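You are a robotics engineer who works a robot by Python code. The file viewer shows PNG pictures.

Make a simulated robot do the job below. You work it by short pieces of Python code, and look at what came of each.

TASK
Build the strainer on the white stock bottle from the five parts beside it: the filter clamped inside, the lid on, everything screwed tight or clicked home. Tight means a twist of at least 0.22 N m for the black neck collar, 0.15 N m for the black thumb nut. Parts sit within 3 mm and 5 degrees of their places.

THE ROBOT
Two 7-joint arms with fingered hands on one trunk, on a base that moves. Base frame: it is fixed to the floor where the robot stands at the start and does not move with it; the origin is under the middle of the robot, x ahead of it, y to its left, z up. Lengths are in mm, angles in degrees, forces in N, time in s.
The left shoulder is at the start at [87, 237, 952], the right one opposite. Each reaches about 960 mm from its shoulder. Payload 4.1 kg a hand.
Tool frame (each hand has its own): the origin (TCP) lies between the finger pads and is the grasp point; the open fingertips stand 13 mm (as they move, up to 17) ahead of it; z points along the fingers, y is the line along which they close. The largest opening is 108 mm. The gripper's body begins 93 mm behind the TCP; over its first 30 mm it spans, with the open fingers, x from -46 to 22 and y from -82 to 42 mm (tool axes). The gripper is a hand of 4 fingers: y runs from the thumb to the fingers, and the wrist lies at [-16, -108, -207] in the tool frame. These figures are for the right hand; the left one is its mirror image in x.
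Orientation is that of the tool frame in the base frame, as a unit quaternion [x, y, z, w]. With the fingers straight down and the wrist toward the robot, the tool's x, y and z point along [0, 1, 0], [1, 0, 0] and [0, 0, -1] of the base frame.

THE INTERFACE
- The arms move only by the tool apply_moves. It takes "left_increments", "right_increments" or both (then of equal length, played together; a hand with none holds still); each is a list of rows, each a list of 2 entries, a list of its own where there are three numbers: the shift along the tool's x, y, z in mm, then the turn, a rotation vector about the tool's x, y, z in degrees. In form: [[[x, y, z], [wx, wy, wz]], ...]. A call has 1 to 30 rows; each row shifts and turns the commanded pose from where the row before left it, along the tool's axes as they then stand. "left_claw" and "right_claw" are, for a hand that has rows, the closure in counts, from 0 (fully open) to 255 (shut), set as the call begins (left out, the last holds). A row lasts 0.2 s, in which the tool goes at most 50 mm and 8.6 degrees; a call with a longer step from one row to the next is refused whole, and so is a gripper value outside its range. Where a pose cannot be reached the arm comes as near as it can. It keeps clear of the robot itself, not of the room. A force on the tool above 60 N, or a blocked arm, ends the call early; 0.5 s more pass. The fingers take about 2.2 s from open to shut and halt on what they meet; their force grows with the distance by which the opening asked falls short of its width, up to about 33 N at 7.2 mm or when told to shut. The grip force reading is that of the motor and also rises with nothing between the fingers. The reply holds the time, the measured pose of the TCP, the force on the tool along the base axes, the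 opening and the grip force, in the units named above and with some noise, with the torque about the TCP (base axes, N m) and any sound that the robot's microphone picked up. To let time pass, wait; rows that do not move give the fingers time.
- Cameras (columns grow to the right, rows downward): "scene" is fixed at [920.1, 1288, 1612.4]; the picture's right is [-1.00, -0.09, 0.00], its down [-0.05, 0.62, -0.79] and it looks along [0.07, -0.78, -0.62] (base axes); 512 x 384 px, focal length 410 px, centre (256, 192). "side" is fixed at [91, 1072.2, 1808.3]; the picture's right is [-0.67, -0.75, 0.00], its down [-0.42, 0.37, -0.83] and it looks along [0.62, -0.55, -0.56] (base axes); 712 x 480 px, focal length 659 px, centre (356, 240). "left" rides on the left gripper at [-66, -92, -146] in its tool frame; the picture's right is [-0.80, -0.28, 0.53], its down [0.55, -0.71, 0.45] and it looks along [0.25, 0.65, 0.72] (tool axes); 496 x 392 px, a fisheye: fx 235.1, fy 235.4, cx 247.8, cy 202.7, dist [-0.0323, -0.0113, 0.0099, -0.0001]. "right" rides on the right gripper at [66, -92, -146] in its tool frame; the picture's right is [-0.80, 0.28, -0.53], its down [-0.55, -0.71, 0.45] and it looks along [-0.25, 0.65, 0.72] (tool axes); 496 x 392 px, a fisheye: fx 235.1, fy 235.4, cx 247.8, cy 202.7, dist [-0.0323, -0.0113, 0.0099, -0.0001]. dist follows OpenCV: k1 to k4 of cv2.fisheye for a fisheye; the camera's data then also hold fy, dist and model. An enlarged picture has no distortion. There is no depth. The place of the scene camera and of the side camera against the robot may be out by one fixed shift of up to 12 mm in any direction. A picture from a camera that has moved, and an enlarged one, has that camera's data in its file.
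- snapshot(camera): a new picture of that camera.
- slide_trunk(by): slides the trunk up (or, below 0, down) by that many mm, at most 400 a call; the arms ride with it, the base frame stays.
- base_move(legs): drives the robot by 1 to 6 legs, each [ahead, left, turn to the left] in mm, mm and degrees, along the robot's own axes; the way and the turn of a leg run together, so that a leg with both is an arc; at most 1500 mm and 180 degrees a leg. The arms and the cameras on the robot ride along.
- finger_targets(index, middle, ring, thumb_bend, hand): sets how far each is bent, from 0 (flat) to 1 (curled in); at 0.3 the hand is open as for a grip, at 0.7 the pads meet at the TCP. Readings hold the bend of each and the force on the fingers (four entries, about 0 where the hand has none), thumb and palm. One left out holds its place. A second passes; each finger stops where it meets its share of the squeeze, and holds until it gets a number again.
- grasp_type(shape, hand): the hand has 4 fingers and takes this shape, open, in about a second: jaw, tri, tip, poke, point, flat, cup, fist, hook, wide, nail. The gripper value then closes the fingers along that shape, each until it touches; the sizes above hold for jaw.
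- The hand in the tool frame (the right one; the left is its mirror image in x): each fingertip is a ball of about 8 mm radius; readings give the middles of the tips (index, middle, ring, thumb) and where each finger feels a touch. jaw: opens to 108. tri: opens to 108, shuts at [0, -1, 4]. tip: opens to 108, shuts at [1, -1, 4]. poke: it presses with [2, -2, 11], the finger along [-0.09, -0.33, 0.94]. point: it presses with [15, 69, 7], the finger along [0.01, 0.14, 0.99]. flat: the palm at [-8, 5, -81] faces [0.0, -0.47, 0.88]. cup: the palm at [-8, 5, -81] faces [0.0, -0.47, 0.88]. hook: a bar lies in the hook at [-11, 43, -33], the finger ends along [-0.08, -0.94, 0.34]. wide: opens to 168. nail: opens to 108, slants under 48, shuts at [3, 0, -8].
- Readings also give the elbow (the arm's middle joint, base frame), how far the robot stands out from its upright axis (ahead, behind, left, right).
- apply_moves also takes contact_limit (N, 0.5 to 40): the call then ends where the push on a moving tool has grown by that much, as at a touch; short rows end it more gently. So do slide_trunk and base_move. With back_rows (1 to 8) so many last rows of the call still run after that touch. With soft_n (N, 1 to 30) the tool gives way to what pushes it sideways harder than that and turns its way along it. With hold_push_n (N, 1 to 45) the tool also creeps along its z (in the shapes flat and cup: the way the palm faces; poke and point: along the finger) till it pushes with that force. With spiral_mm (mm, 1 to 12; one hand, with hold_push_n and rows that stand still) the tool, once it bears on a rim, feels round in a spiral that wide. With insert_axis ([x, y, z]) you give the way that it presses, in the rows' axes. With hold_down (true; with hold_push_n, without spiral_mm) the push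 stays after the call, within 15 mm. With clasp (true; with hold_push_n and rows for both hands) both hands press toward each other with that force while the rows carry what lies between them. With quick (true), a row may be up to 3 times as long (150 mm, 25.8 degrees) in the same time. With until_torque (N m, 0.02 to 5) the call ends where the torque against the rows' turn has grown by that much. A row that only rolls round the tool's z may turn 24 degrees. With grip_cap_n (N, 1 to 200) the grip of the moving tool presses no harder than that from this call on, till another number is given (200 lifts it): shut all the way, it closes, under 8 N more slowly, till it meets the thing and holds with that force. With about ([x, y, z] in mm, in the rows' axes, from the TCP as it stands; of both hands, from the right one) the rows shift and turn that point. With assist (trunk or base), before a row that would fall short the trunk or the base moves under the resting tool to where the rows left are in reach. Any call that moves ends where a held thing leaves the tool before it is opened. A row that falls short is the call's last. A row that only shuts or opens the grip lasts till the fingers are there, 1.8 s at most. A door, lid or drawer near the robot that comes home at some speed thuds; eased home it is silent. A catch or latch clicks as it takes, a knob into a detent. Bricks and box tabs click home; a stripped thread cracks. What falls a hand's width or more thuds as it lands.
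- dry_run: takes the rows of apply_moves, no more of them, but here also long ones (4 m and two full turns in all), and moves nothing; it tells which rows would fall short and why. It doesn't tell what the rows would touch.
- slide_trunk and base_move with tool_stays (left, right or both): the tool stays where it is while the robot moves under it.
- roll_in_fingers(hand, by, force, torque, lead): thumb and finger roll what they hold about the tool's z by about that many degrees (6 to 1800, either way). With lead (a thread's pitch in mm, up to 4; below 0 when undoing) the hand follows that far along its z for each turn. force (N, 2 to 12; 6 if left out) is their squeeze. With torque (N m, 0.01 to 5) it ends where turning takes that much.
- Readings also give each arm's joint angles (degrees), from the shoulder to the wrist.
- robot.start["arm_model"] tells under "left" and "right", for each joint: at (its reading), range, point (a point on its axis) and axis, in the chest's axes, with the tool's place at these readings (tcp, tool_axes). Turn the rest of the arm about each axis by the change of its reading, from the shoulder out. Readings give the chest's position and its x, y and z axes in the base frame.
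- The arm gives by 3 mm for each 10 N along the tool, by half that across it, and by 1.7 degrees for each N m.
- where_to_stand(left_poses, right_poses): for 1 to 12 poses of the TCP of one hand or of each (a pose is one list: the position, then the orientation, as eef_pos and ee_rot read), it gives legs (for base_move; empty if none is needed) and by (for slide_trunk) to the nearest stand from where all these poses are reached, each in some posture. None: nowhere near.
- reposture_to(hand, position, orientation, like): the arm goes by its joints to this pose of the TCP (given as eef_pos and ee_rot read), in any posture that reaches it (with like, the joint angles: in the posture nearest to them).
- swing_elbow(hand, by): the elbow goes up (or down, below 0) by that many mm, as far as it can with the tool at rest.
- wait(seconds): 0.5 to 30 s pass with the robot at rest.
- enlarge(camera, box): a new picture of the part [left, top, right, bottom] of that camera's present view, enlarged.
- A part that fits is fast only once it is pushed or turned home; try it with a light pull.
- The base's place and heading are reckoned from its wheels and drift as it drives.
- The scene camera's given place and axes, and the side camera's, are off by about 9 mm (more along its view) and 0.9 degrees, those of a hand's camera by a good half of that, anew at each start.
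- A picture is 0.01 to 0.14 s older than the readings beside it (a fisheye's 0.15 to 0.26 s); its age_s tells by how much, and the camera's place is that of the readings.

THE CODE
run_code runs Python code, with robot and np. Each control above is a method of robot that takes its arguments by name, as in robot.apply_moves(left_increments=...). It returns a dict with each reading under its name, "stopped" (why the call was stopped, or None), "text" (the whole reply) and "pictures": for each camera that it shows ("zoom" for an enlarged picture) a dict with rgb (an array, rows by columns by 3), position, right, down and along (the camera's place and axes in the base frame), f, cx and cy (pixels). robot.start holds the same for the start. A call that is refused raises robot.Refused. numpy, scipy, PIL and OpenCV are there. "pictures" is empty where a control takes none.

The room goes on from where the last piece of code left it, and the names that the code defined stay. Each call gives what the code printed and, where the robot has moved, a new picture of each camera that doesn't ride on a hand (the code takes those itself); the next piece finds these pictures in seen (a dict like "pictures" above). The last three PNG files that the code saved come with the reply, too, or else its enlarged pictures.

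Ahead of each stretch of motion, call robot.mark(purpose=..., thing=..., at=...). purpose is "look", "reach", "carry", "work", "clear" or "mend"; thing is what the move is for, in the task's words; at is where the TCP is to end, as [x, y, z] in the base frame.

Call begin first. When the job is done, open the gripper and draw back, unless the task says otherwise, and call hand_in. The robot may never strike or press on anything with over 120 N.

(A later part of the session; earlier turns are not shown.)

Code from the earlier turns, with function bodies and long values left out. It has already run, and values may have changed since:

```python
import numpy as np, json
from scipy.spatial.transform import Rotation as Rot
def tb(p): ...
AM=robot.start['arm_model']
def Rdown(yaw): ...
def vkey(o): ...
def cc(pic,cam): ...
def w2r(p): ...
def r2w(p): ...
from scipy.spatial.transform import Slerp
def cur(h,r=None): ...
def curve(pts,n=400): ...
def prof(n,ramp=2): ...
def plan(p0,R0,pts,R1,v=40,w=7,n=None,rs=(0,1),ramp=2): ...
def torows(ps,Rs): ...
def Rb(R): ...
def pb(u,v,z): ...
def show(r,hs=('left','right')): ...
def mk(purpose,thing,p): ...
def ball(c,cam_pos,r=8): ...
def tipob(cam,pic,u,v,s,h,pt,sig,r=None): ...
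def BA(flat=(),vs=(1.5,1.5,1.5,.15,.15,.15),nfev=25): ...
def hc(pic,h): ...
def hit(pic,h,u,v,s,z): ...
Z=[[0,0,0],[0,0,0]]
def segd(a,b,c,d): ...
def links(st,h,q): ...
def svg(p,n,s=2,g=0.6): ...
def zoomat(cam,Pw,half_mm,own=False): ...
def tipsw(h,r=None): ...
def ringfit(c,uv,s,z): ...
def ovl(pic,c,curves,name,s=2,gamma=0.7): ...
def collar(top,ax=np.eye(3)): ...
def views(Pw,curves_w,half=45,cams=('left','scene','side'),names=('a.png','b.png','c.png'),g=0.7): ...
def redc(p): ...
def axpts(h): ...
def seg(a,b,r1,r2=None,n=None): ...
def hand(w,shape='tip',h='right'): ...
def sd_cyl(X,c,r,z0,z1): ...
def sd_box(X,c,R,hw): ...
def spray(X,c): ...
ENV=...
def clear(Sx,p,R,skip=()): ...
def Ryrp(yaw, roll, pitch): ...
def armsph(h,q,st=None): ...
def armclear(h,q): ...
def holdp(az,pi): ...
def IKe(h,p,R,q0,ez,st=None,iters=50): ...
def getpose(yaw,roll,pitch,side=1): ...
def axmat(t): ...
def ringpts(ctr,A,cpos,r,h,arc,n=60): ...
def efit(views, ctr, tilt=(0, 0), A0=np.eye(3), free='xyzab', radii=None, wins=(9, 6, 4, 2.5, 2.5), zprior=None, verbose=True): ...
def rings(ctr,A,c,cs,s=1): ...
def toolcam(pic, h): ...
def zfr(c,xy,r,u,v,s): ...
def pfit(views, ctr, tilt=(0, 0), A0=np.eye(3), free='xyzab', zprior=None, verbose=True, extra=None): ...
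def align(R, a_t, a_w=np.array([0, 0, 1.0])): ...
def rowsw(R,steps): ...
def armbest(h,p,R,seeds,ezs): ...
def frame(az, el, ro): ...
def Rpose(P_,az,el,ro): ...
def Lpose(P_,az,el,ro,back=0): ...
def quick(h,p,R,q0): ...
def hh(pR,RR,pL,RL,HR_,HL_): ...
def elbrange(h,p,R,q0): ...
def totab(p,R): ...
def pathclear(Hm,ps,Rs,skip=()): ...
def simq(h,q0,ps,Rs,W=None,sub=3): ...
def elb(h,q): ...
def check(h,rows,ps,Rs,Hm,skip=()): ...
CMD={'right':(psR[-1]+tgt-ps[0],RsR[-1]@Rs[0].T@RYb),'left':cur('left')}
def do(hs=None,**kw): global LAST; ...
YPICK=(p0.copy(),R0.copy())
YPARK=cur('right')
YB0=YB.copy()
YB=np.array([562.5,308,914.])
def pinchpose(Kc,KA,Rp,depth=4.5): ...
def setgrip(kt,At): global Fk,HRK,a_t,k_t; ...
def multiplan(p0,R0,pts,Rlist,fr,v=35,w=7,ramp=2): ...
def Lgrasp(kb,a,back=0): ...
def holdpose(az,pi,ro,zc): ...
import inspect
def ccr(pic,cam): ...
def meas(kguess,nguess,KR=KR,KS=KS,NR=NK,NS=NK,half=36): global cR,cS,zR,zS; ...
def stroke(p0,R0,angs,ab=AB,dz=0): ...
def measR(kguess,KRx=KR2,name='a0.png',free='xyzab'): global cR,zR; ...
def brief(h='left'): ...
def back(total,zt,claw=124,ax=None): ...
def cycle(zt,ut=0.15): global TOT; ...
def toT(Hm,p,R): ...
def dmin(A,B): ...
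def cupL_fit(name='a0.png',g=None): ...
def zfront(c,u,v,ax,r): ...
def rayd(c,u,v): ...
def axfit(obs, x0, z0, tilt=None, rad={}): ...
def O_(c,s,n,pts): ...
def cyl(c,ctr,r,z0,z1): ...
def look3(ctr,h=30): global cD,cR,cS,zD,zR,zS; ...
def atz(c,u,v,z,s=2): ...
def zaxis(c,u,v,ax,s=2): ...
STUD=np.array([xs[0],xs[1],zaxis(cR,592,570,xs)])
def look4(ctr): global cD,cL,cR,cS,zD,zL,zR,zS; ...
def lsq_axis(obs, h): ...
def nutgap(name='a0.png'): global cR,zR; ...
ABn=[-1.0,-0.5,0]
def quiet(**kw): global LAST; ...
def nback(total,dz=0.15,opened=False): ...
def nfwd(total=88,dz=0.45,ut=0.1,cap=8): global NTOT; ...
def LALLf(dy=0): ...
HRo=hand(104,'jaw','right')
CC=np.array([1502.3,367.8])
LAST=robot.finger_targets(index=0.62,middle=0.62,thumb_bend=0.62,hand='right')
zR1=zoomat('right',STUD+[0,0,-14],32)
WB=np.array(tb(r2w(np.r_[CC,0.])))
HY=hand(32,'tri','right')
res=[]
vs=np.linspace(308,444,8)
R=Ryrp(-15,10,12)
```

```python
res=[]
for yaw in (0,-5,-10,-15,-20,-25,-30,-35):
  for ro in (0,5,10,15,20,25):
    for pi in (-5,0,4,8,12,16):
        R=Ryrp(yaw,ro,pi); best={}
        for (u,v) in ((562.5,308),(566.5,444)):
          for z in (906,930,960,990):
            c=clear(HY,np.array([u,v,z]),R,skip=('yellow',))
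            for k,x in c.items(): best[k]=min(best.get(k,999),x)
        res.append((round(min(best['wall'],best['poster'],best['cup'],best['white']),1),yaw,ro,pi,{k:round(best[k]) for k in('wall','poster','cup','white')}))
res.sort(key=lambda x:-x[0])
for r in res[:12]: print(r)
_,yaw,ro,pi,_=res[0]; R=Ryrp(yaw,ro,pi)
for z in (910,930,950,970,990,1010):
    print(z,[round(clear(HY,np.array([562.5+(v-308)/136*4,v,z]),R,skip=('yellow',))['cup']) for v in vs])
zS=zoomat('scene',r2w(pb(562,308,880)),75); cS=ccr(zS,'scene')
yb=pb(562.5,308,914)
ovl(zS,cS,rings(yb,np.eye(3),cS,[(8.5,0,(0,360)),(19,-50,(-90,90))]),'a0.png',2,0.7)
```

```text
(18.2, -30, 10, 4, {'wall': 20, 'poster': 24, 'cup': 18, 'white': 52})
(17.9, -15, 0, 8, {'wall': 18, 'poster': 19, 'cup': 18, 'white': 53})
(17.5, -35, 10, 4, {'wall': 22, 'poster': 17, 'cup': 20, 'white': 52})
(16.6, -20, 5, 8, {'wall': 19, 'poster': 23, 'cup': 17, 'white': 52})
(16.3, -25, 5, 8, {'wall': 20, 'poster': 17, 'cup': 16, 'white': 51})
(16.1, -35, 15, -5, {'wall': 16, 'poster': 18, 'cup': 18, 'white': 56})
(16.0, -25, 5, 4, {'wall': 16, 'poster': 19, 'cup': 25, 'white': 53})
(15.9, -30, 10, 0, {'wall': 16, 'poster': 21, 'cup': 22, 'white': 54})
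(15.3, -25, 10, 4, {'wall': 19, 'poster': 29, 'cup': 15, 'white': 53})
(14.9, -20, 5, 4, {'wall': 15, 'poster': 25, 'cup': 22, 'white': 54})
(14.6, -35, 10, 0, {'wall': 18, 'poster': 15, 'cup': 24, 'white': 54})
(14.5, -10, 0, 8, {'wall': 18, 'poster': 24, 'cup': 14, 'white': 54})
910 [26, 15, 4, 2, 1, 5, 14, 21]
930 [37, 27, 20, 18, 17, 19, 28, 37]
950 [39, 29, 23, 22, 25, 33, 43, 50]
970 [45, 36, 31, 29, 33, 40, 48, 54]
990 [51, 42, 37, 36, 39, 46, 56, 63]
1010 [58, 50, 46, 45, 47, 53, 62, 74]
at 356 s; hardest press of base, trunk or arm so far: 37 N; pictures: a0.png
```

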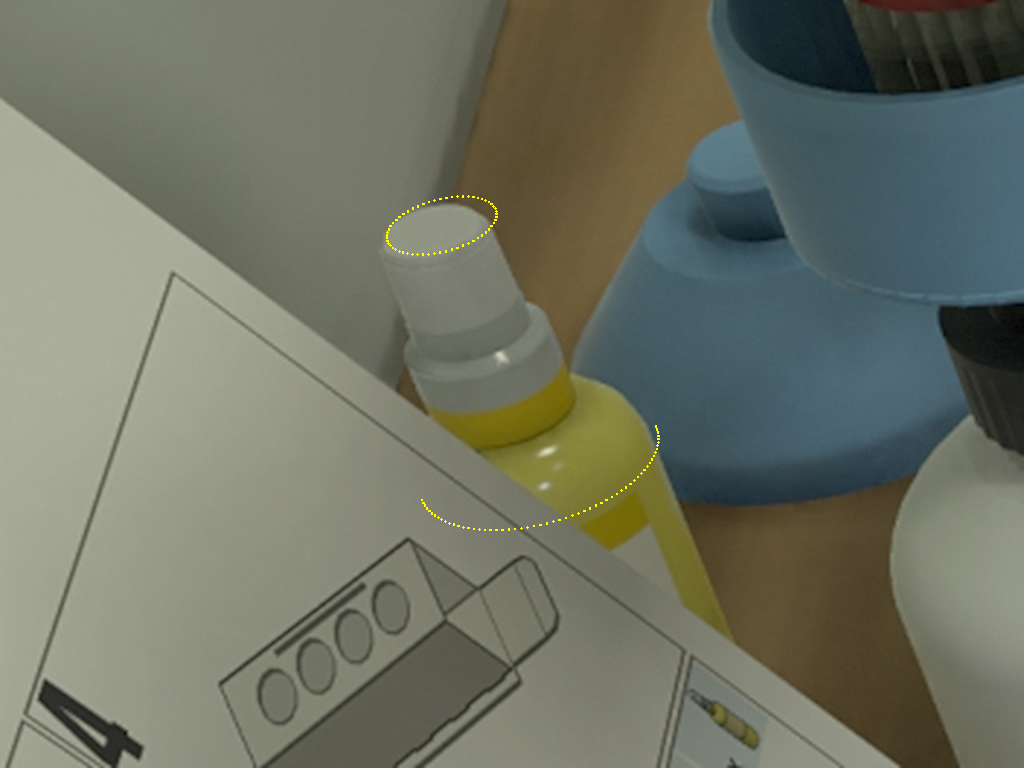

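```python
HYj=hand(32,'jaw','right')
for o in ((-25,7,6),(-28,9,5),(-22,6,7)):
    R=Ryrp(*o); best={}
    for (u,v) in ((562.5,308),(566.5,442)):
        for z in (906,930,960):
            for k,x in clear(HYj,np.array([u,v,z]),R,skip=('yellow',)).items(): best[k]=min(best.get(k,999),x)
    print(o,{k:round(x) for k,x in best.items() if x<60})
RY=Rb(Ryrp(-27,8,5))
pR,RR=cur('right'); pL,RL=cur('left')
qR_=np.array(LAST['right_joint angles']); qL_=np.array(LAST['left_joint angles'])
# left: up and back to rest
Lp=pb(215,640,1075); RLp=Rb(Rdown(-55))
rowsL,psL,RsL=plan(pL,RL,[pL+[0,0,28],pb(415,415,1075),pb(320,520,1085),Lp],RLp,v=38,w=6,ramp=3)
check('left',rowsL,psL,RsL,hand(44,'tip','left'))
# right: straight back, then on to the yellow bottle
pb1=pR-RR[:,2]*62
rowsR,psR,RsR=plan(pR,RR,[(pR+pb1)/2,pb1],RR,v=18,w=6)
check('right',rowsR,psR,RsR,HRo)
hovY=pb(562.5,307,938)
rows2,ps2,Rs2=plan(pb1,RR,[pb1-RR[:,2]*22,pb(420,255,990),pb(520,270,975),pb(560,300,955),hovY],RY,v=30,w=7,rs=(0.0,0.8))
q1=simq('right',qR_,psR,RsR)[-1]; qs=simq('right',q1,ps2,Rs2); rg=np.array(AM['right']['range'])
print(len(rows2),np.round(qs[::3]),np.round(qs[-1]),'margin',np.round(np.min(np.minimum(qs-rg[:,0],rg[:,1]-qs),axis=0)))
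ws=[max(32,103-10*i) for i in range(len(ps2))]
print([(k,round(x)) for k,x in [min(clear(hand(w,'jaw','right'),*totab(p,R)).items(),key=lambda t:t[1]) for w,p,R in zip(ws,ps2,Rs2)]])
print([armclear('right',q) for q in qs[::3]])
print(robot.dry_run(right_increments=rowsR+rows2)['text'][:300])
```

```text
(-25, 7, 6) {'wall': 19, 'poster': 24, 'white': 52, 'cup': 18}
(-28, 9, 5) {'wall': 20, 'poster': 25, 'white': 52, 'cup': 17}
(-22, 6, 7) {'wall': 19, 'poster': 25, 'white': 52, 'cup': 16}
left 14 rows; hand {'cup': -4} arm ('poster', 160) margin 1 q [109.  52. -92. 143.  59. -57.  86.] elb [ 262. 1053. 1374.] | every row is in reach
right 6 rows; hand {'white': 36, 'cup': 11} arm ('mint', 115) margin 17 q [  16.   67.  -18.  106. -142.   19.  -65.] elb [-132.  141. 1044.] | every row is in reach
15 [[  16.   69.  -19.  106. -140.   19.  -66.]
 [  39.   84.  -47.   99. -120.   16.  -83.]
 [  57.   78.  -61.   87. -106.   29. -111.]
 [  69.   67.  -67.   75. -112.   47. -122.]
 [  74.   56.  -70.   65. -116.   52. -127.]] [  74.   55.  -70.   63. -117.   51. -126.] margin [82. 63. 77. 38. 24. 63. 45.]
[('cup', 35), ('cup', 35), ('cup', 38), ('cup', 40), ('cup', 41), ('cup', 43), ('cup', 46), ('cup', 49), ('cup', 48), ('cup', 46), ('cup', 44), ('cup', 42), ('yellow', 39), ('yellow', 28), ('yellow', 19), ('yellow', 15)]
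[('rack', 148), ('rack', 203), ('cup', 179), ('cup', 135), ('cup', 92)]
right hand would fall short: row 20, 21 (row 20: the arm would meet the other arm; short by 13.0 mm and 0.0 degrees; the last pose is in reach with the trunk moved by -50.0 mm; with assist the robot looks for a place from which the rows are in reach)
right fingertips at the last pose, as now bent (b
at 356 s; hardest press of base, trunk or arm so far: 37 N; pictures: scene, side
```

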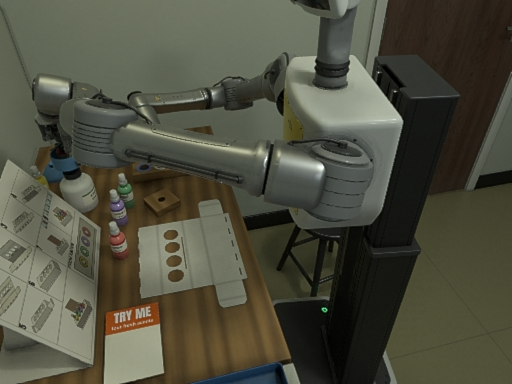

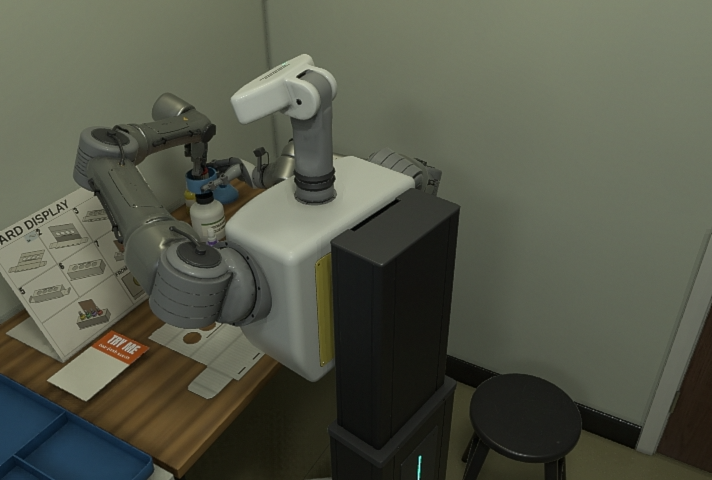

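```python
pYf=pb(566.5,442,906); qf=simq('right',qs[-1],[hovY,pb(564,375,950),pYf],[RY]*3,sub=6)[-1]
RF=np.r_[toT(HYj,pYf,RY),np.array(armsph('right',qf))]
print(np.round(qf),armclear('right',qf))
HLp=hand(44,'tip','left')
for (u,v,z,yaw) in ((290,600,1060,-40),(270,640,1030,-30),(260,620,1040,-20),(240,600,1030,-25),(300,650,1040,-20),(230,640,1010,-10)):
    Lp=pb(u,v,z); RLp=Rb(Rdown(yaw))
    rowsL,psL,RsL=plan(pL,RL,[pL+[0,0,28],pb(415,415,1070),pb(335,515,1075),Lp],RLp,v=38,w=6,ramp=3,rs=(0.2,1))
    q=simq('left',qL_,psL,RsL); rg=np.array(AM['left']['range'])
    print((u,v,z,yaw),len(rowsL),np.round(q[-1]),'margin',round(np.min(np.minimum(q-rg[:,0],rg[:,1]-q))),'to right',round(dmin(np.r_[toT(HLp,Lp,RLp),np.array(armsph('left',q[-1]))],RF)),armclear('left',q[-1]),np.round(elb('left',q[-1])))
```

```text
[  76.   44.  -73.   69. -128.   58. -108.] ('cup', 71)
(290, 600, 1060, -40) 12 [109.  44. -95. 132.  59. -61.  94.] margin 12 to right 79 ('wall', 298) [ 275. 1004. 1367.]
(270, 640, 1030, -30) 13 [107.  45. -98. 140.  53. -70. 109.] margin 4 to right 119 ('wall', 294) [ 280. 1015. 1353.]
(260, 620, 1040, -20) 13 [112.  40. -97. 138.  60. -75. 120.] margin 6 to right 113 ('wall', 299) [ 274.  969. 1376.]
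(240, 600, 1030, -25) 13 [111.  36. -97. 138.  58. -75. 119.] margin 6 to right 115 ('wall', 294) [ 279.  949. 1366.]
(300, 650, 1040, -20) 13 [109.  46. -99. 137.  58. -72. 113.] margin 7 to right 113 ('wall', 300) [ 274. 1015. 1367.]
(230, 640, 1010, -10) 14 [111.  35. -99. 143.  61. -84. 136.] margin 1 to right 150 ('wall', 293) [ 280.  943. 1363.]
at 356 s; hardest press of base, trunk or arm so far: 37 N; pictures: none, as the robot has not moved
```

```python
Lp=pb(295,605,1045); RLp=Rb(Rdown(-35))
rowsL,psL,RsL=plan(pL,RL,[pL+[0,0,28],pb(415,415,1068),pb(340,515,1068),Lp],RLp,v=36,w=6,ramp=3,rs=(0.2,1))
Rmid=Slerp([0,1],Rot.from_matrix([RR,RY]))(0.68).as_matrix()
pmid=pb(468,252,982)
n=len(rowsL)
rowsR,psR,RsR=plan(pR,RR,[pR-RR[:,2]*40,pR-RR[:,2]*78,pb(405,262,992),pmid],Rmid,n=n+1,rs=(0.3,1.0))
print(n,len(rowsR),max(np.linalg.norm(r[1]) for r in rowsR))
tiny=[[0,0,0.1],[0,0,0]]
rowsLL=[tiny]+[[[0,0,-0.1],[0,0,0]]]+rowsL+[Z]; rowsRR=[tiny]+[[[0,0,-0.1],[0,0,0]]]+rowsR
check('right',rowsR,psR,RsR,HRo)
check('left',rowsL,psL,RsL,HLp)
qsR=simq('right',qR_,psR,RsR); qsL=simq('left',qL_,psL,RsL)
dd=[round(dmin(np.r_[toT(HLp,psL[min(i,n)],RsL[min(i,n)]),np.array(armsph('left',qsL[min(i,n)-1]))],np.r_[toT(HRo,psR[i],RsR[i]),np.array(armsph('right',qsR[i-1]))])) for i in range(1,n+2)]
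print(dd,[round(clear(HRo,*totab(p,R))['cup']) for p,R in zip(psR,RsR)])
t=robot.dry_run(left_increments=rowsLL,right_increments=rowsRR)['text']; print(t[:200])
```

```text
12 13 6.366586259362904
right 13 rows; hand {'white': 36, 'cup': 11} arm ('mint', 115) margin 17 q [  60.   77.  -62.   83. -105.   35. -118.] elb [ -19.  138. 1195.] | every row is in reach
left 12 rows; hand {'cup': -4} arm ('poster', 160) margin 12 q [108.  43. -96. 132.  57. -64. 100.] elb [ 279.  999. 1359.] | every row is in reach
[23, 35, 53, 68, 81, 109, 147, 187, 217, 232, 240, 242, 240] [11, 11, 12, 18, 26, 34, 42, 48, 51, 51, 49, 48, 47, 47]
every row is in reach
left fingertips at the last pose, as now bent (base frame): [[1304.0, 527.0, 1052.0], [1286.0, 544.0, 1108.0], [1290.0, 561.0, 1116.0], [1269.0, 538.0, 1054.0]]
right fingertips
at 356 s; hardest press of base, trunk or arm so far: 37 N; pictures: scene, side
```

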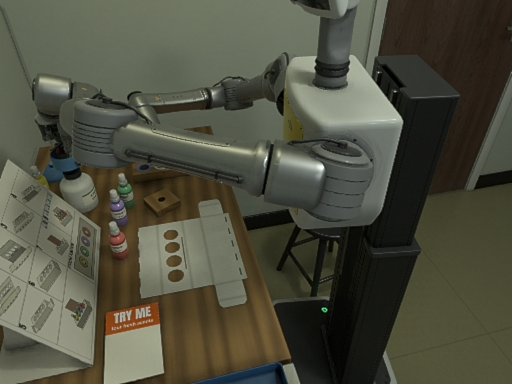

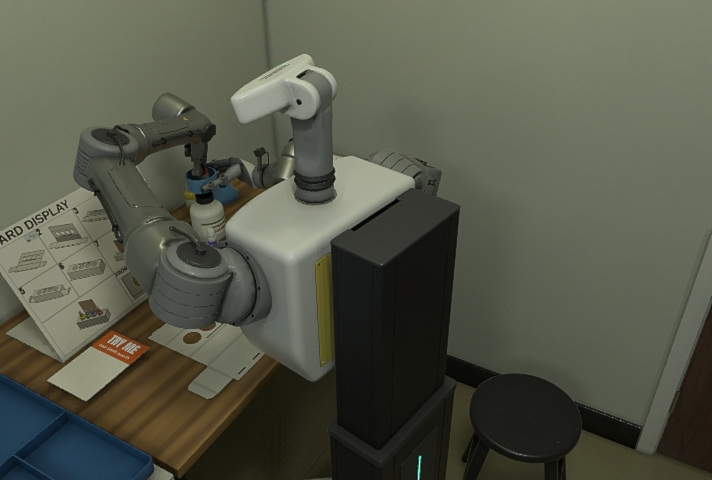

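```python
mk('clear','black thumb nut and blue cup',Lp)
do(left_increments=[Z]+rowsL+[Z],right_increments=[Z]+rowsR,left_claw=152,right_claw=12)
hr=robot.snapshot(camera='right')['pictures']['right']; svg(hr,'a0.png',2,0.6)
zS=zoomat('scene',r2w(np.array([1501,367,960.])),110); cS=ccr(zS,'scene'); svg(zS,'a1.png',2,0.6)
```

```text
t 360.7 stopped None
  > left joints allow a turn about the tool's z of: [50.0, -110.0]
  > right joints allow a turn about the tool's z of: [140.0, -10.0]
  > hardest press of base, trunk or arm so far: 37 N
left pos [1288.9  535.2 1044.8] tab [ 300.87  606.31 1044.8 ] yaw -35.9 z [-0.003, 0.0, -1.0] F [0.4, 0.1, 0.2] T [0.02, 0.0, -0.01] w 43.1 gf 0.1
   q [107.2, 43.6, -96.3, 132.1, 56.5, -63.5, 98.1] elb [ 279. 1008. 1356.] tips [[-0.2, 28.8, -6.3], [10.5, -3.5, -51.3], [28.0, -7.9, -60.0], [0.8, -30.3, -8.9]] ff [0.0, 0.1, 0.1, 0.1, 0.1, 0.1]
right pos [1565.4  256.1  982. ] tab [468.25 250.87 982.  ] yaw -33.6 z [0.199, 0.47, -0.86] F [-0.3, 0.2, -0.2] T [0.01, 0.03, 0.0] w 103.9 gf 0.1
   q [63.3, 77.7, -68.1, 83.1, -103.1, 31.5, -118.1] elb [ -20.  141. 1213.] tips [[8.6, 53.7, 6.0], [-8.9, 59.2, 4.4], [-27.1, 59.9, 0.4], [-6.7, -59.3, 2.7]] ff [0.1, 0.1, 0.1, 0.0, 0.0, 0.0]
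   meas-cmd [ 5.09  3.19 -0.2 ] [ 0.02  0.16 -0.87]
   meas-cmd [-5.71 -6.8   0.  ] [-0.49 -0.25 -2.6 ]
at 361 s; hardest press of base, trunk or arm so far: 37 N; pictures: scene, side, a0.png, a1.png
```

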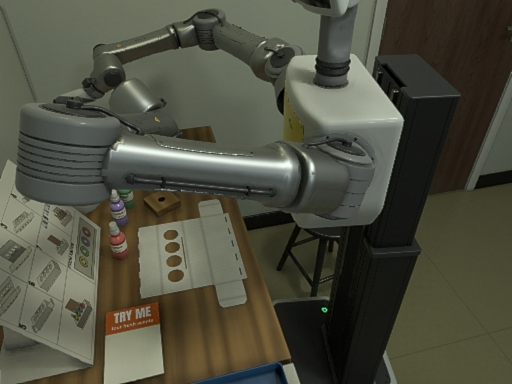

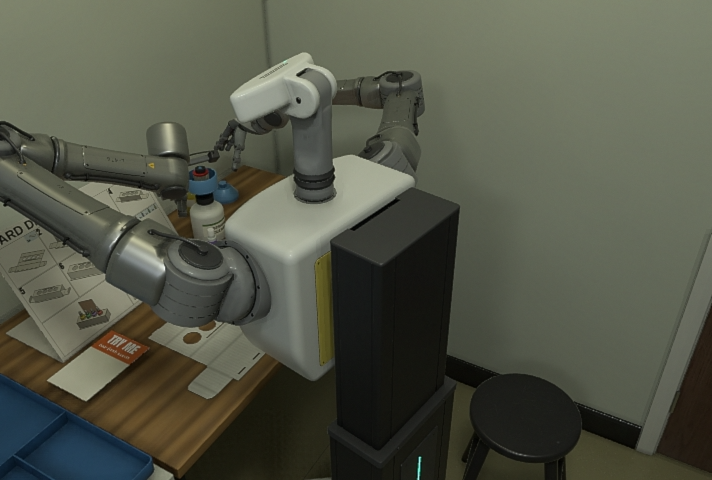

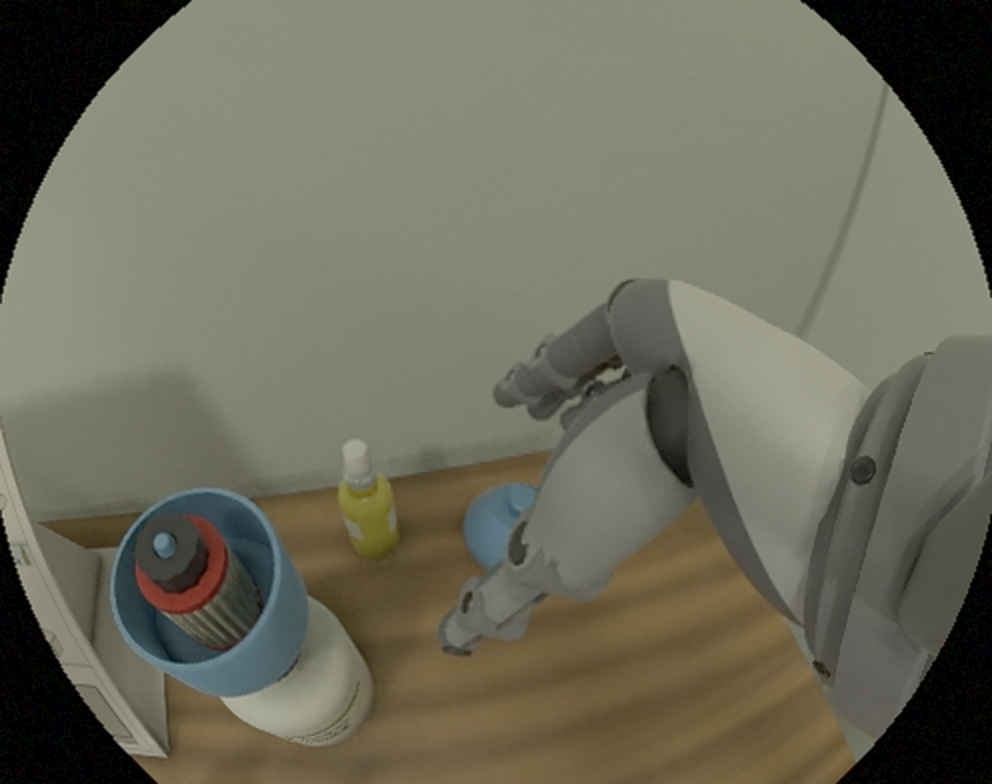

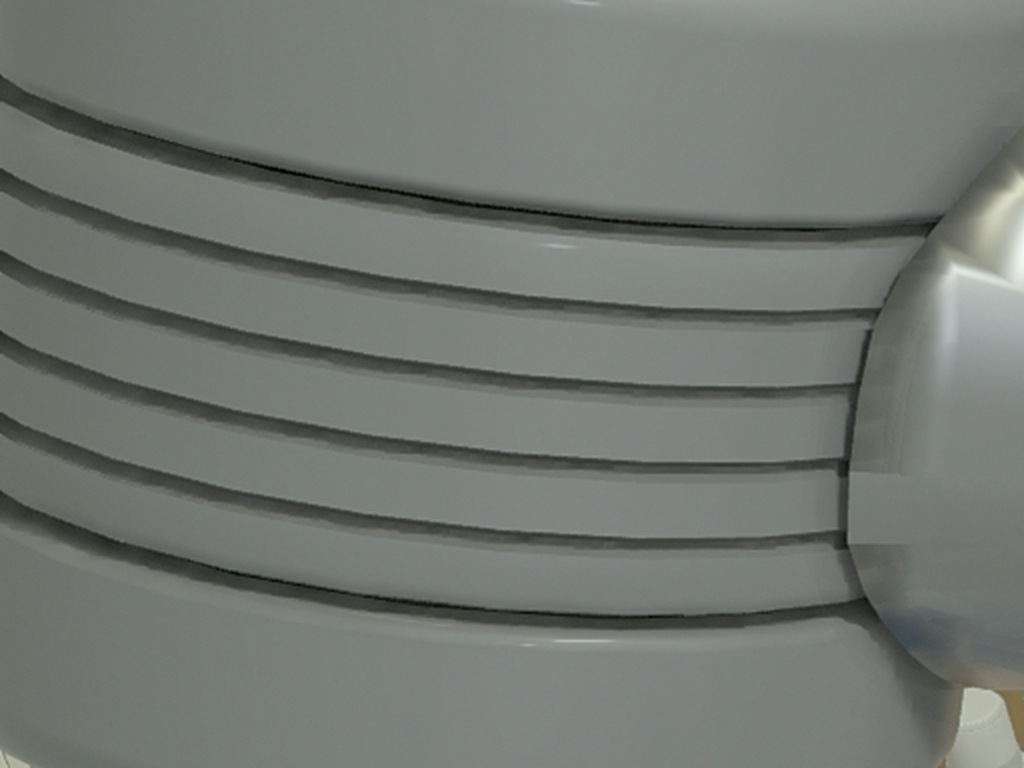

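```python
CMD['right']=cur('right'); CMD['left']=cur('left')
p0,R0=cur('right')
hovY=pb(562.5,306,934)
rows,ps,Rs=plan(p0,R0,[pb(515,268,978),pb(556,295,958),hovY],RY,n=10,rs=(0,0.8))
ws=[max(32,103-9*i) for i in range(len(ps))]
print([(k,round(x)) for k,x in [min(clear(hand(w,'jaw','right'),*totab(p,R)).items(),key=lambda t:t[1]) for w,p,R in zip(ws,ps,Rs)]])
check('right',rows,ps,Rs,HYj)
t=robot.dry_run(right_increments=rows)['text']
if 'every row' in t:
    mk('mend','yellow spray bottle, to put it back',pb(562.5,308,906))
    do(right_increments=rows,right_claw=176,grip_cap_n=5)
    zR=zoomat('right',pb(562.5,308,915),42); cR=hc(zR,'right')
    yb=pb(562.5,308,914); p,R=cur('right'); tp=np.array(LAST['right_fingertips'])
    ovl(zR,cR,rings(yb,np.eye(3),cR,[(8.5,0,(0,360)),(11.5,-23,(-90,90)),(19,-50,(-90,90))])+[np.array([p+R@t for t in tp])],'a0.png',2,0.7)
    hl=robot.snapshot(camera='left')['pictures']['left']; svg(hl,'a1.png',2,0.7)
```

```text
[('cup', 49), ('cup', 48), ('cup', 46), ('cup', 43), ('cup', 39), ('cup', 39), ('cup', 39), ('yellow', 36), ('yellow', 23), ('yellow', 15), ('yellow', 12)]
right 10 rows; hand {'wall': 23, 'yellow': 12, 'cup': 38} arm ('cup', 71) margin 46 q [  76.   55.  -75.   63. -115.   48. -125.] elb [ 117.  227. 1197.] | every row is in reach
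t 363.2 stopped None
  > right joints allow a turn about the tool's z of: [80.0, -20.0]
  > hardest press of base, trunk or arm so far: 37 N
right pos [1637.2  339.5  931.6] tab [563.78 305.5  931.6 ] yaw -27.6 z [0.1, 0.125, -0.987] F [-1.0, -0.3, -1.1] T [-0.02, 0.0, -0.01] w 34.0 gf 0.0
   q [75.5, 54.8, -75.2, 62.4, -114.9, 48.2, -125.2] elb [ 117.  231. 1197.] tips [[7.8, 24.3, 4.0], [-9.0, 24.2, 3.1], [-27.7, 25.3, -0.1], [-1.7, -25.0, 3.1]] ff [0.0, 0.0, 0.1, 0.0, 0.0, 0.0]
   meas-cmd [ 1.38 -0.05 -2.4 ] [-0.1   0.23  0.12]
at 363 s; hardest press of base, trunk or arm so far: 37 N; pictures: scene, side, a0.png, a1.png
```

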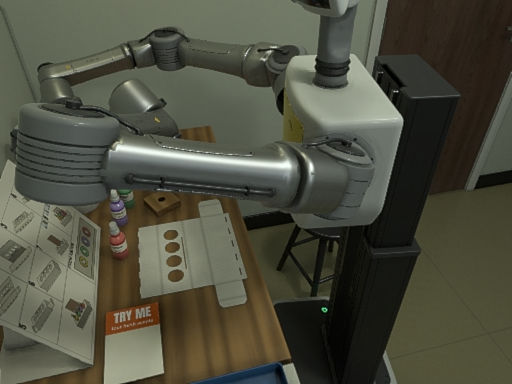

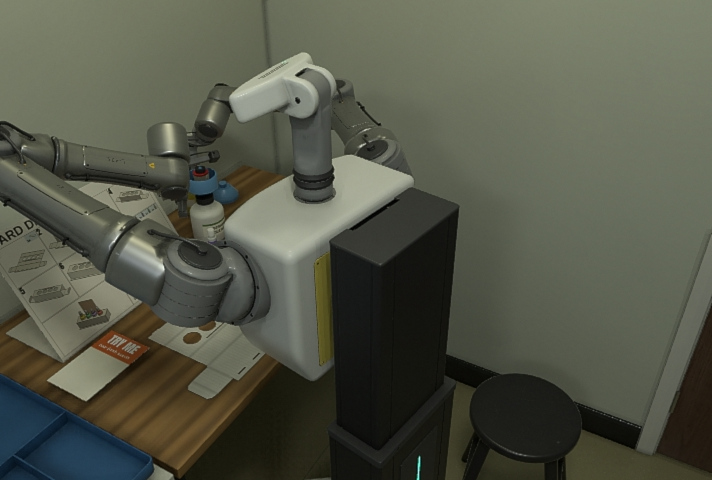

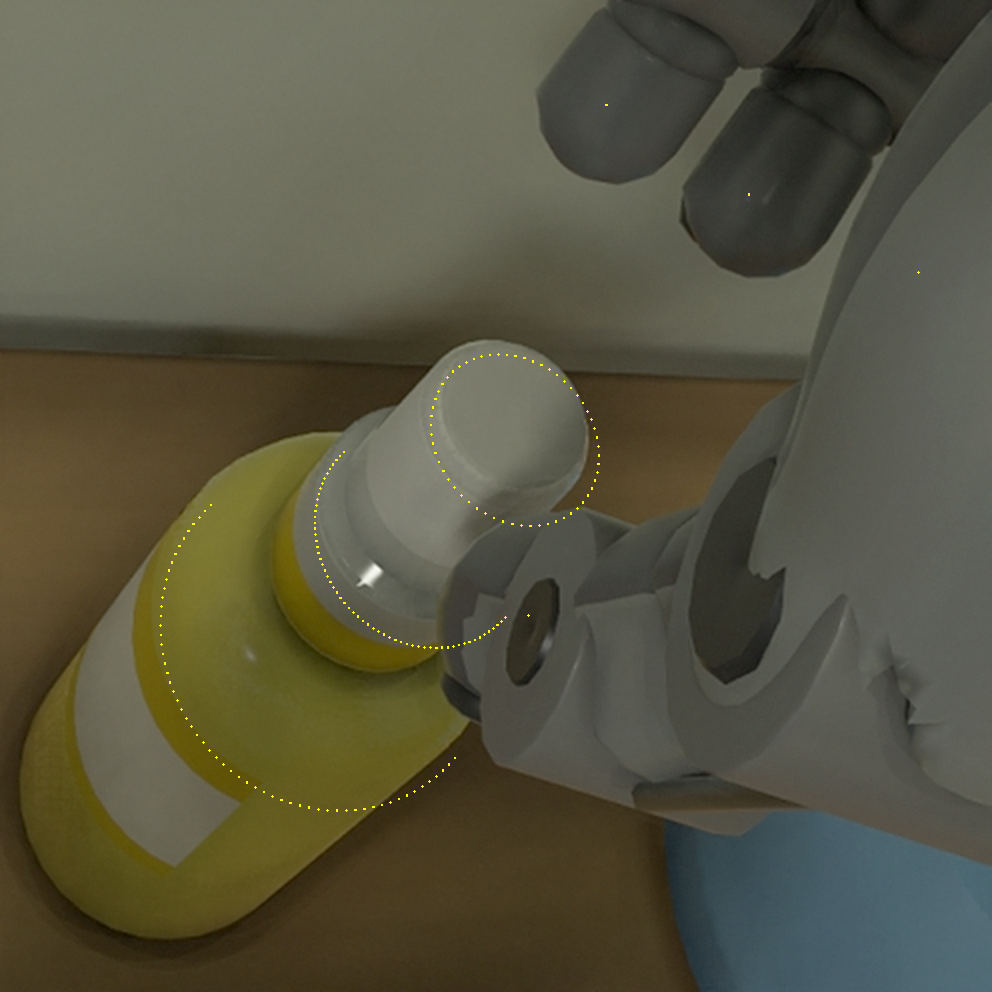

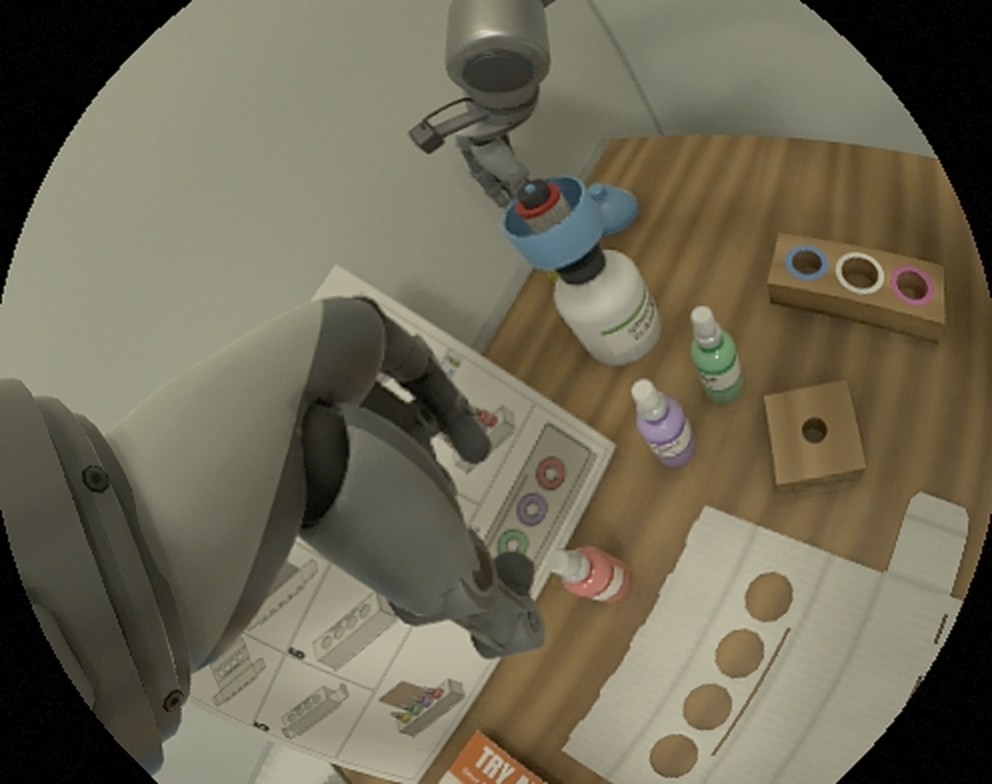

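```python
capt=atz(cR,513,418,913.3); print(capt,tb(r2w(capt)))
base=atz(cR,150,800,803); print('approx base',tb(r2w(base)))
p0,R0=cur('right')
cap=capt*0.7+yb*0.3
tgt=np.r_[cap[:2],903.5]-R0@np.array([-0.3,-1.5,3.5])
print(tgt-p0)
rows,ps,Rs=plan(p0,R0,[np.r_[tgt[:2],921],tgt],R0,n=4)
print(pathclear(HYj,ps,Rs))
do(right_increments=rows)
do(right_increments=[Z],right_claw=255,grip_cap_n=5)
if LAST['right_finger_force']<4: do(right_increments=[Z,Z],right_claw=255)
print(LAST['right_touch'])
zR=zoomat('right',np.r_[cap[:2],895],50); cR=hc(zR,'right'); p,R=cur('right')
ovl(zR,cR,rings(capt,np.eye(3),cR,[(8.5,0,(0,360)),(19,-110,(-90,90))]),'a0.png',2,0.7)
```

```text
[1637.48  341.89  913.3 ] [564.85 307.65 913.3 ]
approx base [562.55 310.56 803.  ]
[  0.75   1.9  -24.48]
{'wall': 21, 'white': 55, 'yellow': 3, 'cup': 24}
t 364.3 stopped None
  > right joints allow a turn about the tool's z of: [70.0, -20.0]
  > hardest press of base, trunk or arm so far: 37 N
right pos [1636.   343.9  908.3] tab [564.12 310.04 908.3 ] yaw -27.7 z [0.102, 0.123, -0.987] F [0.3, 0.1, 0.4] T [0.0, 0.0, -0.03] w 34.0 gf 0.1
   q [74.1, 53.3, -75.7, 61.5, -116.4, 46.5, -123.9] elb [ 123.  234. 1184.] tips [[7.8, 24.3, 4.0], [-9.0, 24.2, 3.1], [-27.7, 25.3, -0.1], [-1.7, -25.0, 3.1]] ff [0.0, 0.1, 0.1, 0.1, 0.0, 0.0]
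   meas-cmd [-0.67  2.41 -1.23] [-0.18  0.16  0.02]
t 365.8 stopped None
  > right joints allow a turn about the tool's z of: [70.0, -20.0]
  > hardest press of base, trunk or arm so far: 37 N
right pos [1637.   343.5  908.6] tab [564.93 309.33 908.6 ] yaw -27.6 z [0.1, 0.125, -0.987] F [-0.4, 0.2, 0.5] T [0.04, 0.0, -0.01] w 10.4 gf 3.8
   q [74.1, 53.3, -75.7, 61.3, -116.3, 46.5, -124.1] elb [ 121.  237. 1188.] tips [[8.9, 9.3, 5.2], [-8.5, 10.2, 3.9], [-27.3, 4.2, 1.1], [0.0, -17.3, 2.6]] ff [2.4, 1.1, 0.0, 0.1, 3.5, 0.0]
   meas-cmd [ 0.33  2.01 -0.93] [-0.1   0.23  0.12]
t 366.4 stopped None
  > right joints allow a turn about the tool's z of: [70.0, -20.0]
  > hardest press of base, trunk or arm so far: 37 N
right pos [1636.9  343.4  908.7] tab [564.8  309.27 908.7 ] yaw -27.6 z [0.1, 0.125, -0.987] F [0.7, 0.5, -0.3] T [0.02, -0.03, -0.05] w 9.2 gf 4.1
   q [74.1, 53.3, -75.7, 61.3, -116.3, 46.5, -124.0] elb [ 121.  237. 1188.] tips [[8.9, 9.3, 5.2], [-8.5, 10.2, 3.9], [-26.9, 4.2, 0.5], [0.0, -17.3, 2.6]] ff [2.7, 1.6, 0.1, 0.0, 3.6, 0.0]
   meas-cmd [ 0.23  1.91 -0.83] [-0.1   0.23  0.12]
[[5.2, 5.0, 3.4], [-5.2, 5.8, 4.3], None, [0.3, -10.5, 3.8]]
at 366 s; hardest press of base, trunk or arm so far: 37 N; pictures: scene, side, a0.png
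```

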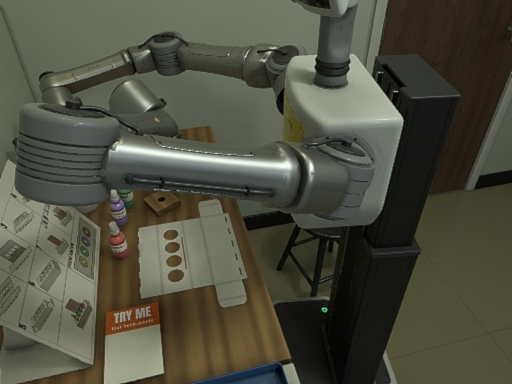

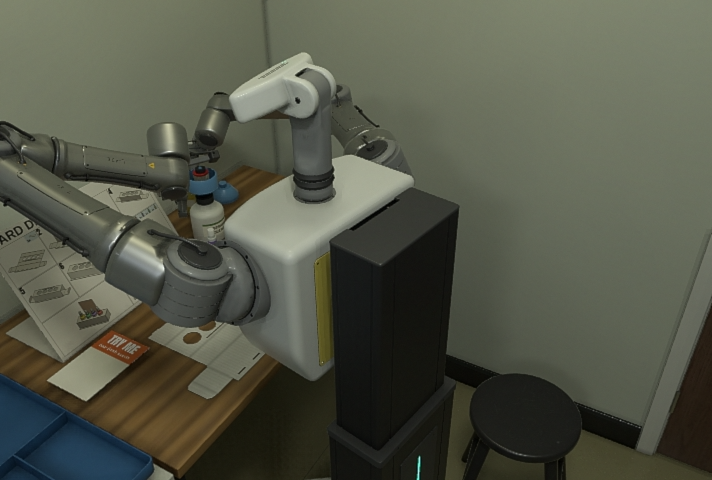

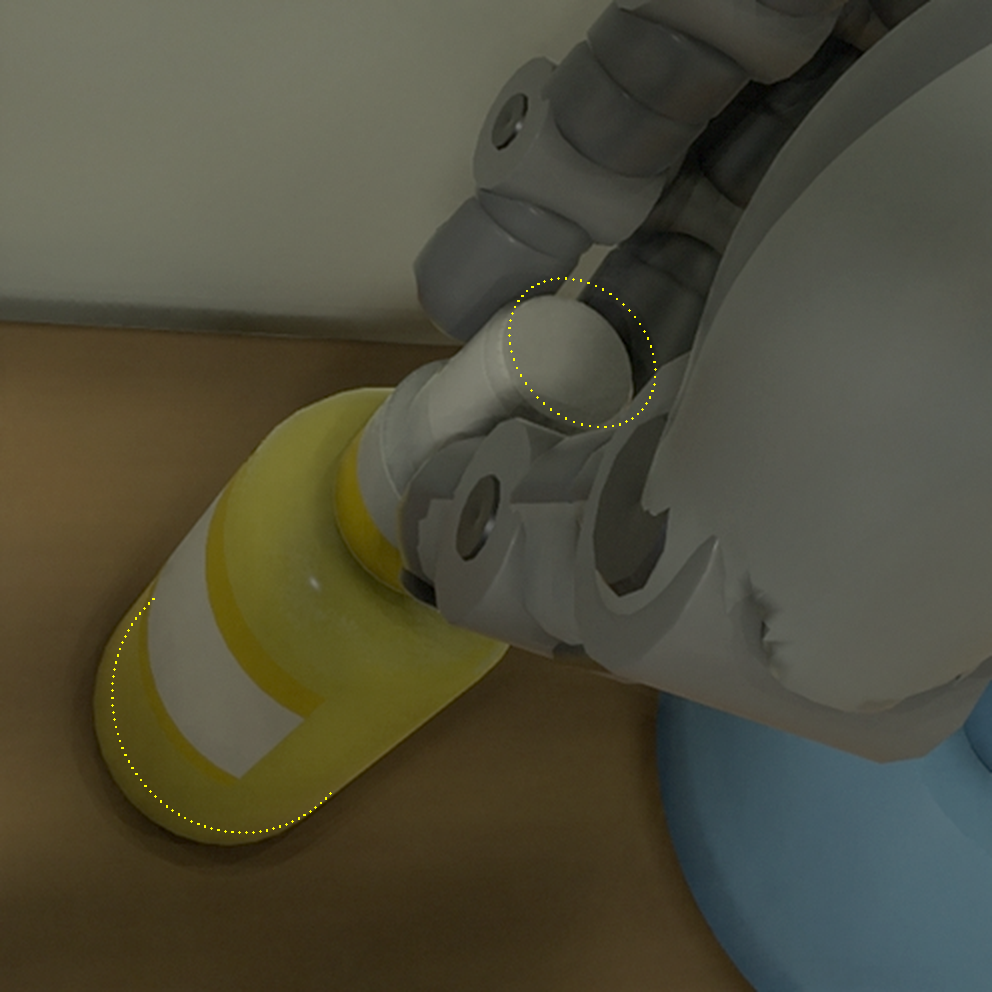

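```python
p0,R0=cur('right'); ZY=p0[2]
tgt=pb(567,443.5,ZY+7)
pts=[p0+[0,0,28],pb(566,325,ZY+58),pb(567,376,ZY+62),pb(567,428,ZY+56),tgt+[0,0,22],tgt]
rows,ps,Rs=plan(p0,R0,pts,R0,v=19,w=5,ramp=3)
HYb=np.r_[hand(12,'jaw','right'),[np.r_[R0.T@np.array([0,0,-z]),19] for z in (50,70,85)]]
check('right',rows,ps,Rs,HYb,skip=('yellow',))
print([round(clear(HYb,*totab(p,R))['cup']) for p,R in zip(ps,Rs)])
qs=simq('right',np.array(LAST['right_joint angles']),ps,Rs)
pL,RL=cur('left'); LAL=np.r_[toT(HLp,pL,RL),np.array(armsph('left',np.array(LAST['left_joint angles'])))]
dd=min(dmin(np.r_[toT(HYb,p,R),np.array(armsph('right',q))],LAL) for p,R,q in zip(ps[1:],Rs[1:],qs)); print('to left',dd)
cl=pathclear(HYb,ps,Rs,('yellow',))
if 'every row' in robot.dry_run(right_increments=rows)['text'] and min(cl.get(k,99) for k in('cup','wall','poster'))>=14:
    do(right_increments=rows,right_claw=255,grip_cap_n=6)
    p,R=cur('right')
    ax=p+R@np.array([0,-3,4.])
    zR=zoomat('right',ax-[0,0,30],62); cR=hc(zR,'right')
    ovl(zR,cR,rings(ax,np.eye(3),cR,[(8.5,9,(0,360)),(19,-101,(-90,90))]),'a0.png',2,0.7)
    hl=robot.snapshot(camera='left')['pictures']['left']; svg(hl,'a1.png',2,0.7)
```

```text
right 14 rows; hand {'wall': 19, 'table': 2, 'poster': 25, 'white': 57, 'lid': 53, 'cup': 25} arm ('cup', 50) margin 39 q [  80.   45.  -78.   69. -125.   57. -107.] elb [ 164.  283. 1194.] | every row is in reach
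[25, 28, 33, 39, 38, 36, 35, 35, 38, 43, 49, 45, 37, 30, 27]
to left 73.75251161343272
t 369.7 stopped None
  > right joints allow a turn about the tool's z of: [80.0, -40.0]
  > hardest press of base, trunk or arm so far: 37 N
right pos [1594.   470.   916.6] tab [566.66 442.93 916.6 ] yaw -27.7 z [0.102, 0.123, -0.987] F [-1.5, 0.2, -1.0] T [-0.02, 0.03, -0.01] w 8.6 gf 6.0
   q [79.6, 44.8, -78.1, 69.0, -125.2, 56.7, -106.4] elb [ 160.  285. 1196.] tips [[8.9, 9.3, 5.2], [-10.3, 10.1, 4.3], [-26.9, 4.2, 0.5], [-0.1, -16.1, 3.0]] ff [3.4, 1.6, 0.1, 0.0, 5.0, 0.0]
   meas-cmd [-0.14  1.19  0.02] [-0.18  0.16  0.02]
at 370 s; hardest press of base, trunk or arm so far: 37 N; pictures: scene, side, a0.png, a1.png
```

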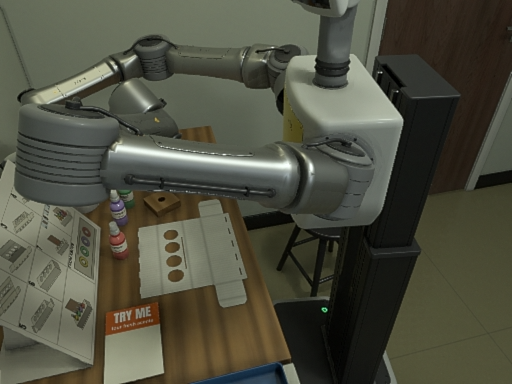

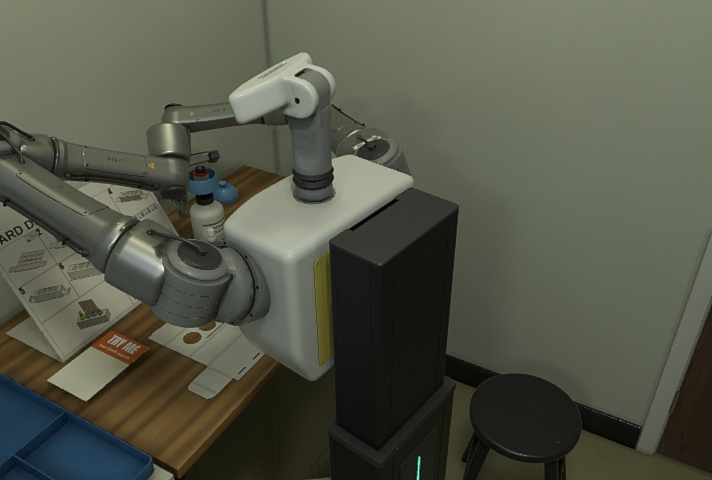

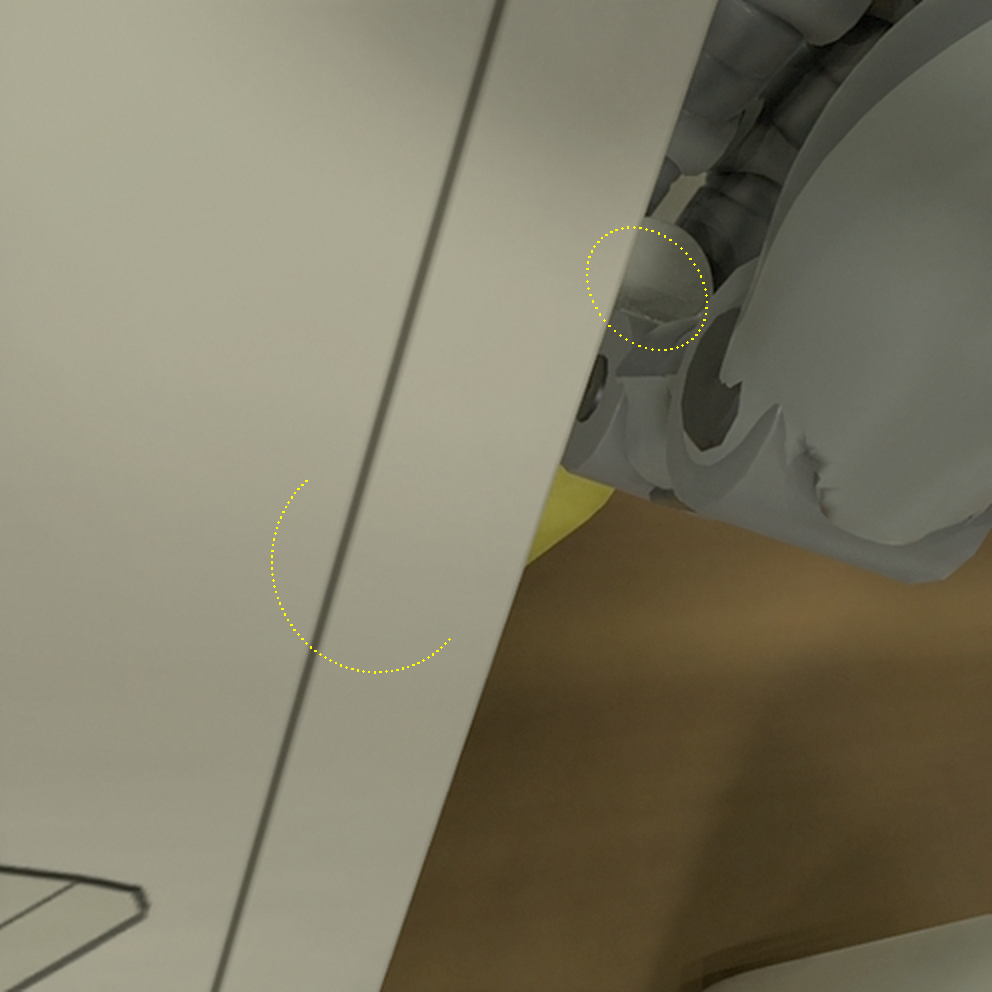

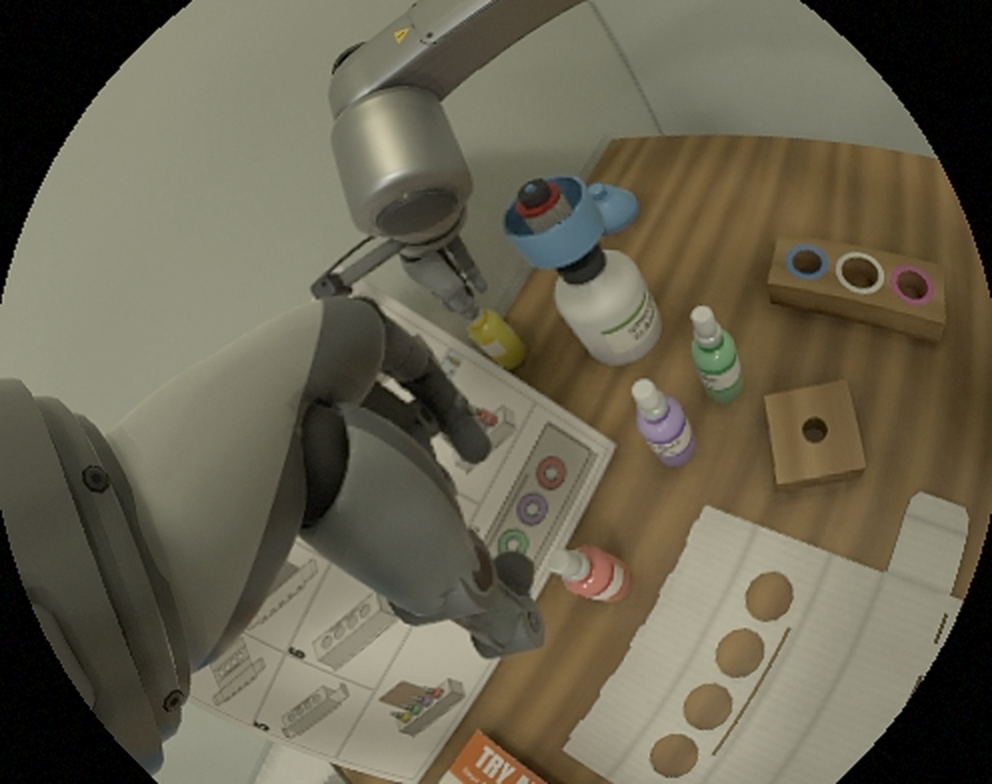

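```python
p0,R0=cur('right')
do(right_increments=rowsw(R0,[[0,0,-2]]*7),contact_limit=1.8)
p,R=cur('right'); ax=p+R@np.array([0,-3,4.])
zL=zoomat('left',np.r_[ax[:2],865],75); cL=hc(zL,'left')
ovl(zL,cL,cyl(cL,ax,19,803,870)+rings(np.r_[ax[:2],803],np.eye(3),cL,[(19,0,(-90,90))]),'a1.png',2,0.7)
```

```text
t 371.2 stopped stopped in row 5 (right hand): the force on the tool changed by as much as was asked; the commanded pose now lies on the row's line, as far along as the tool got
  > right joints allow a turn about the tool's z of: [80.0, -40.0]
  > hardest press of base, trunk or arm so far: 37 N
  > stopped in row 5 (right hand): the force on the tool changed by as much as was asked; the commanded pose now lies on the row's line, as far along as the tool got
right pos [1595.5  470.1  908.3] tab [568.11 442.52 908.3 ] yaw -27.7 z [0.102, 0.123, -0.987] F [0.3, -0.1, 0.0] T [-0.02, 0.0, 0.01] w 9.0 gf 5.8
   q [79.1, 44.5, -78.3, 68.7, -125.7, 56.2, -106.0] elb [ 164.  289. 1193.] tips [[9.2, 9.0, 4.1], [-9.2, 11.1, 4.4], [-26.9, 4.2, 0.5], [-0.1, -16.1, 3.0]] ff [3.8, 2.5, 0.0, 0.0, 5.1, 0.1]
   meas-cmd [0. 0. 0.] [0. 0. 0.]
at 371 s; hardest press of base, trunk or arm so far: 37 N; pictures: scene, side, a1.png
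```

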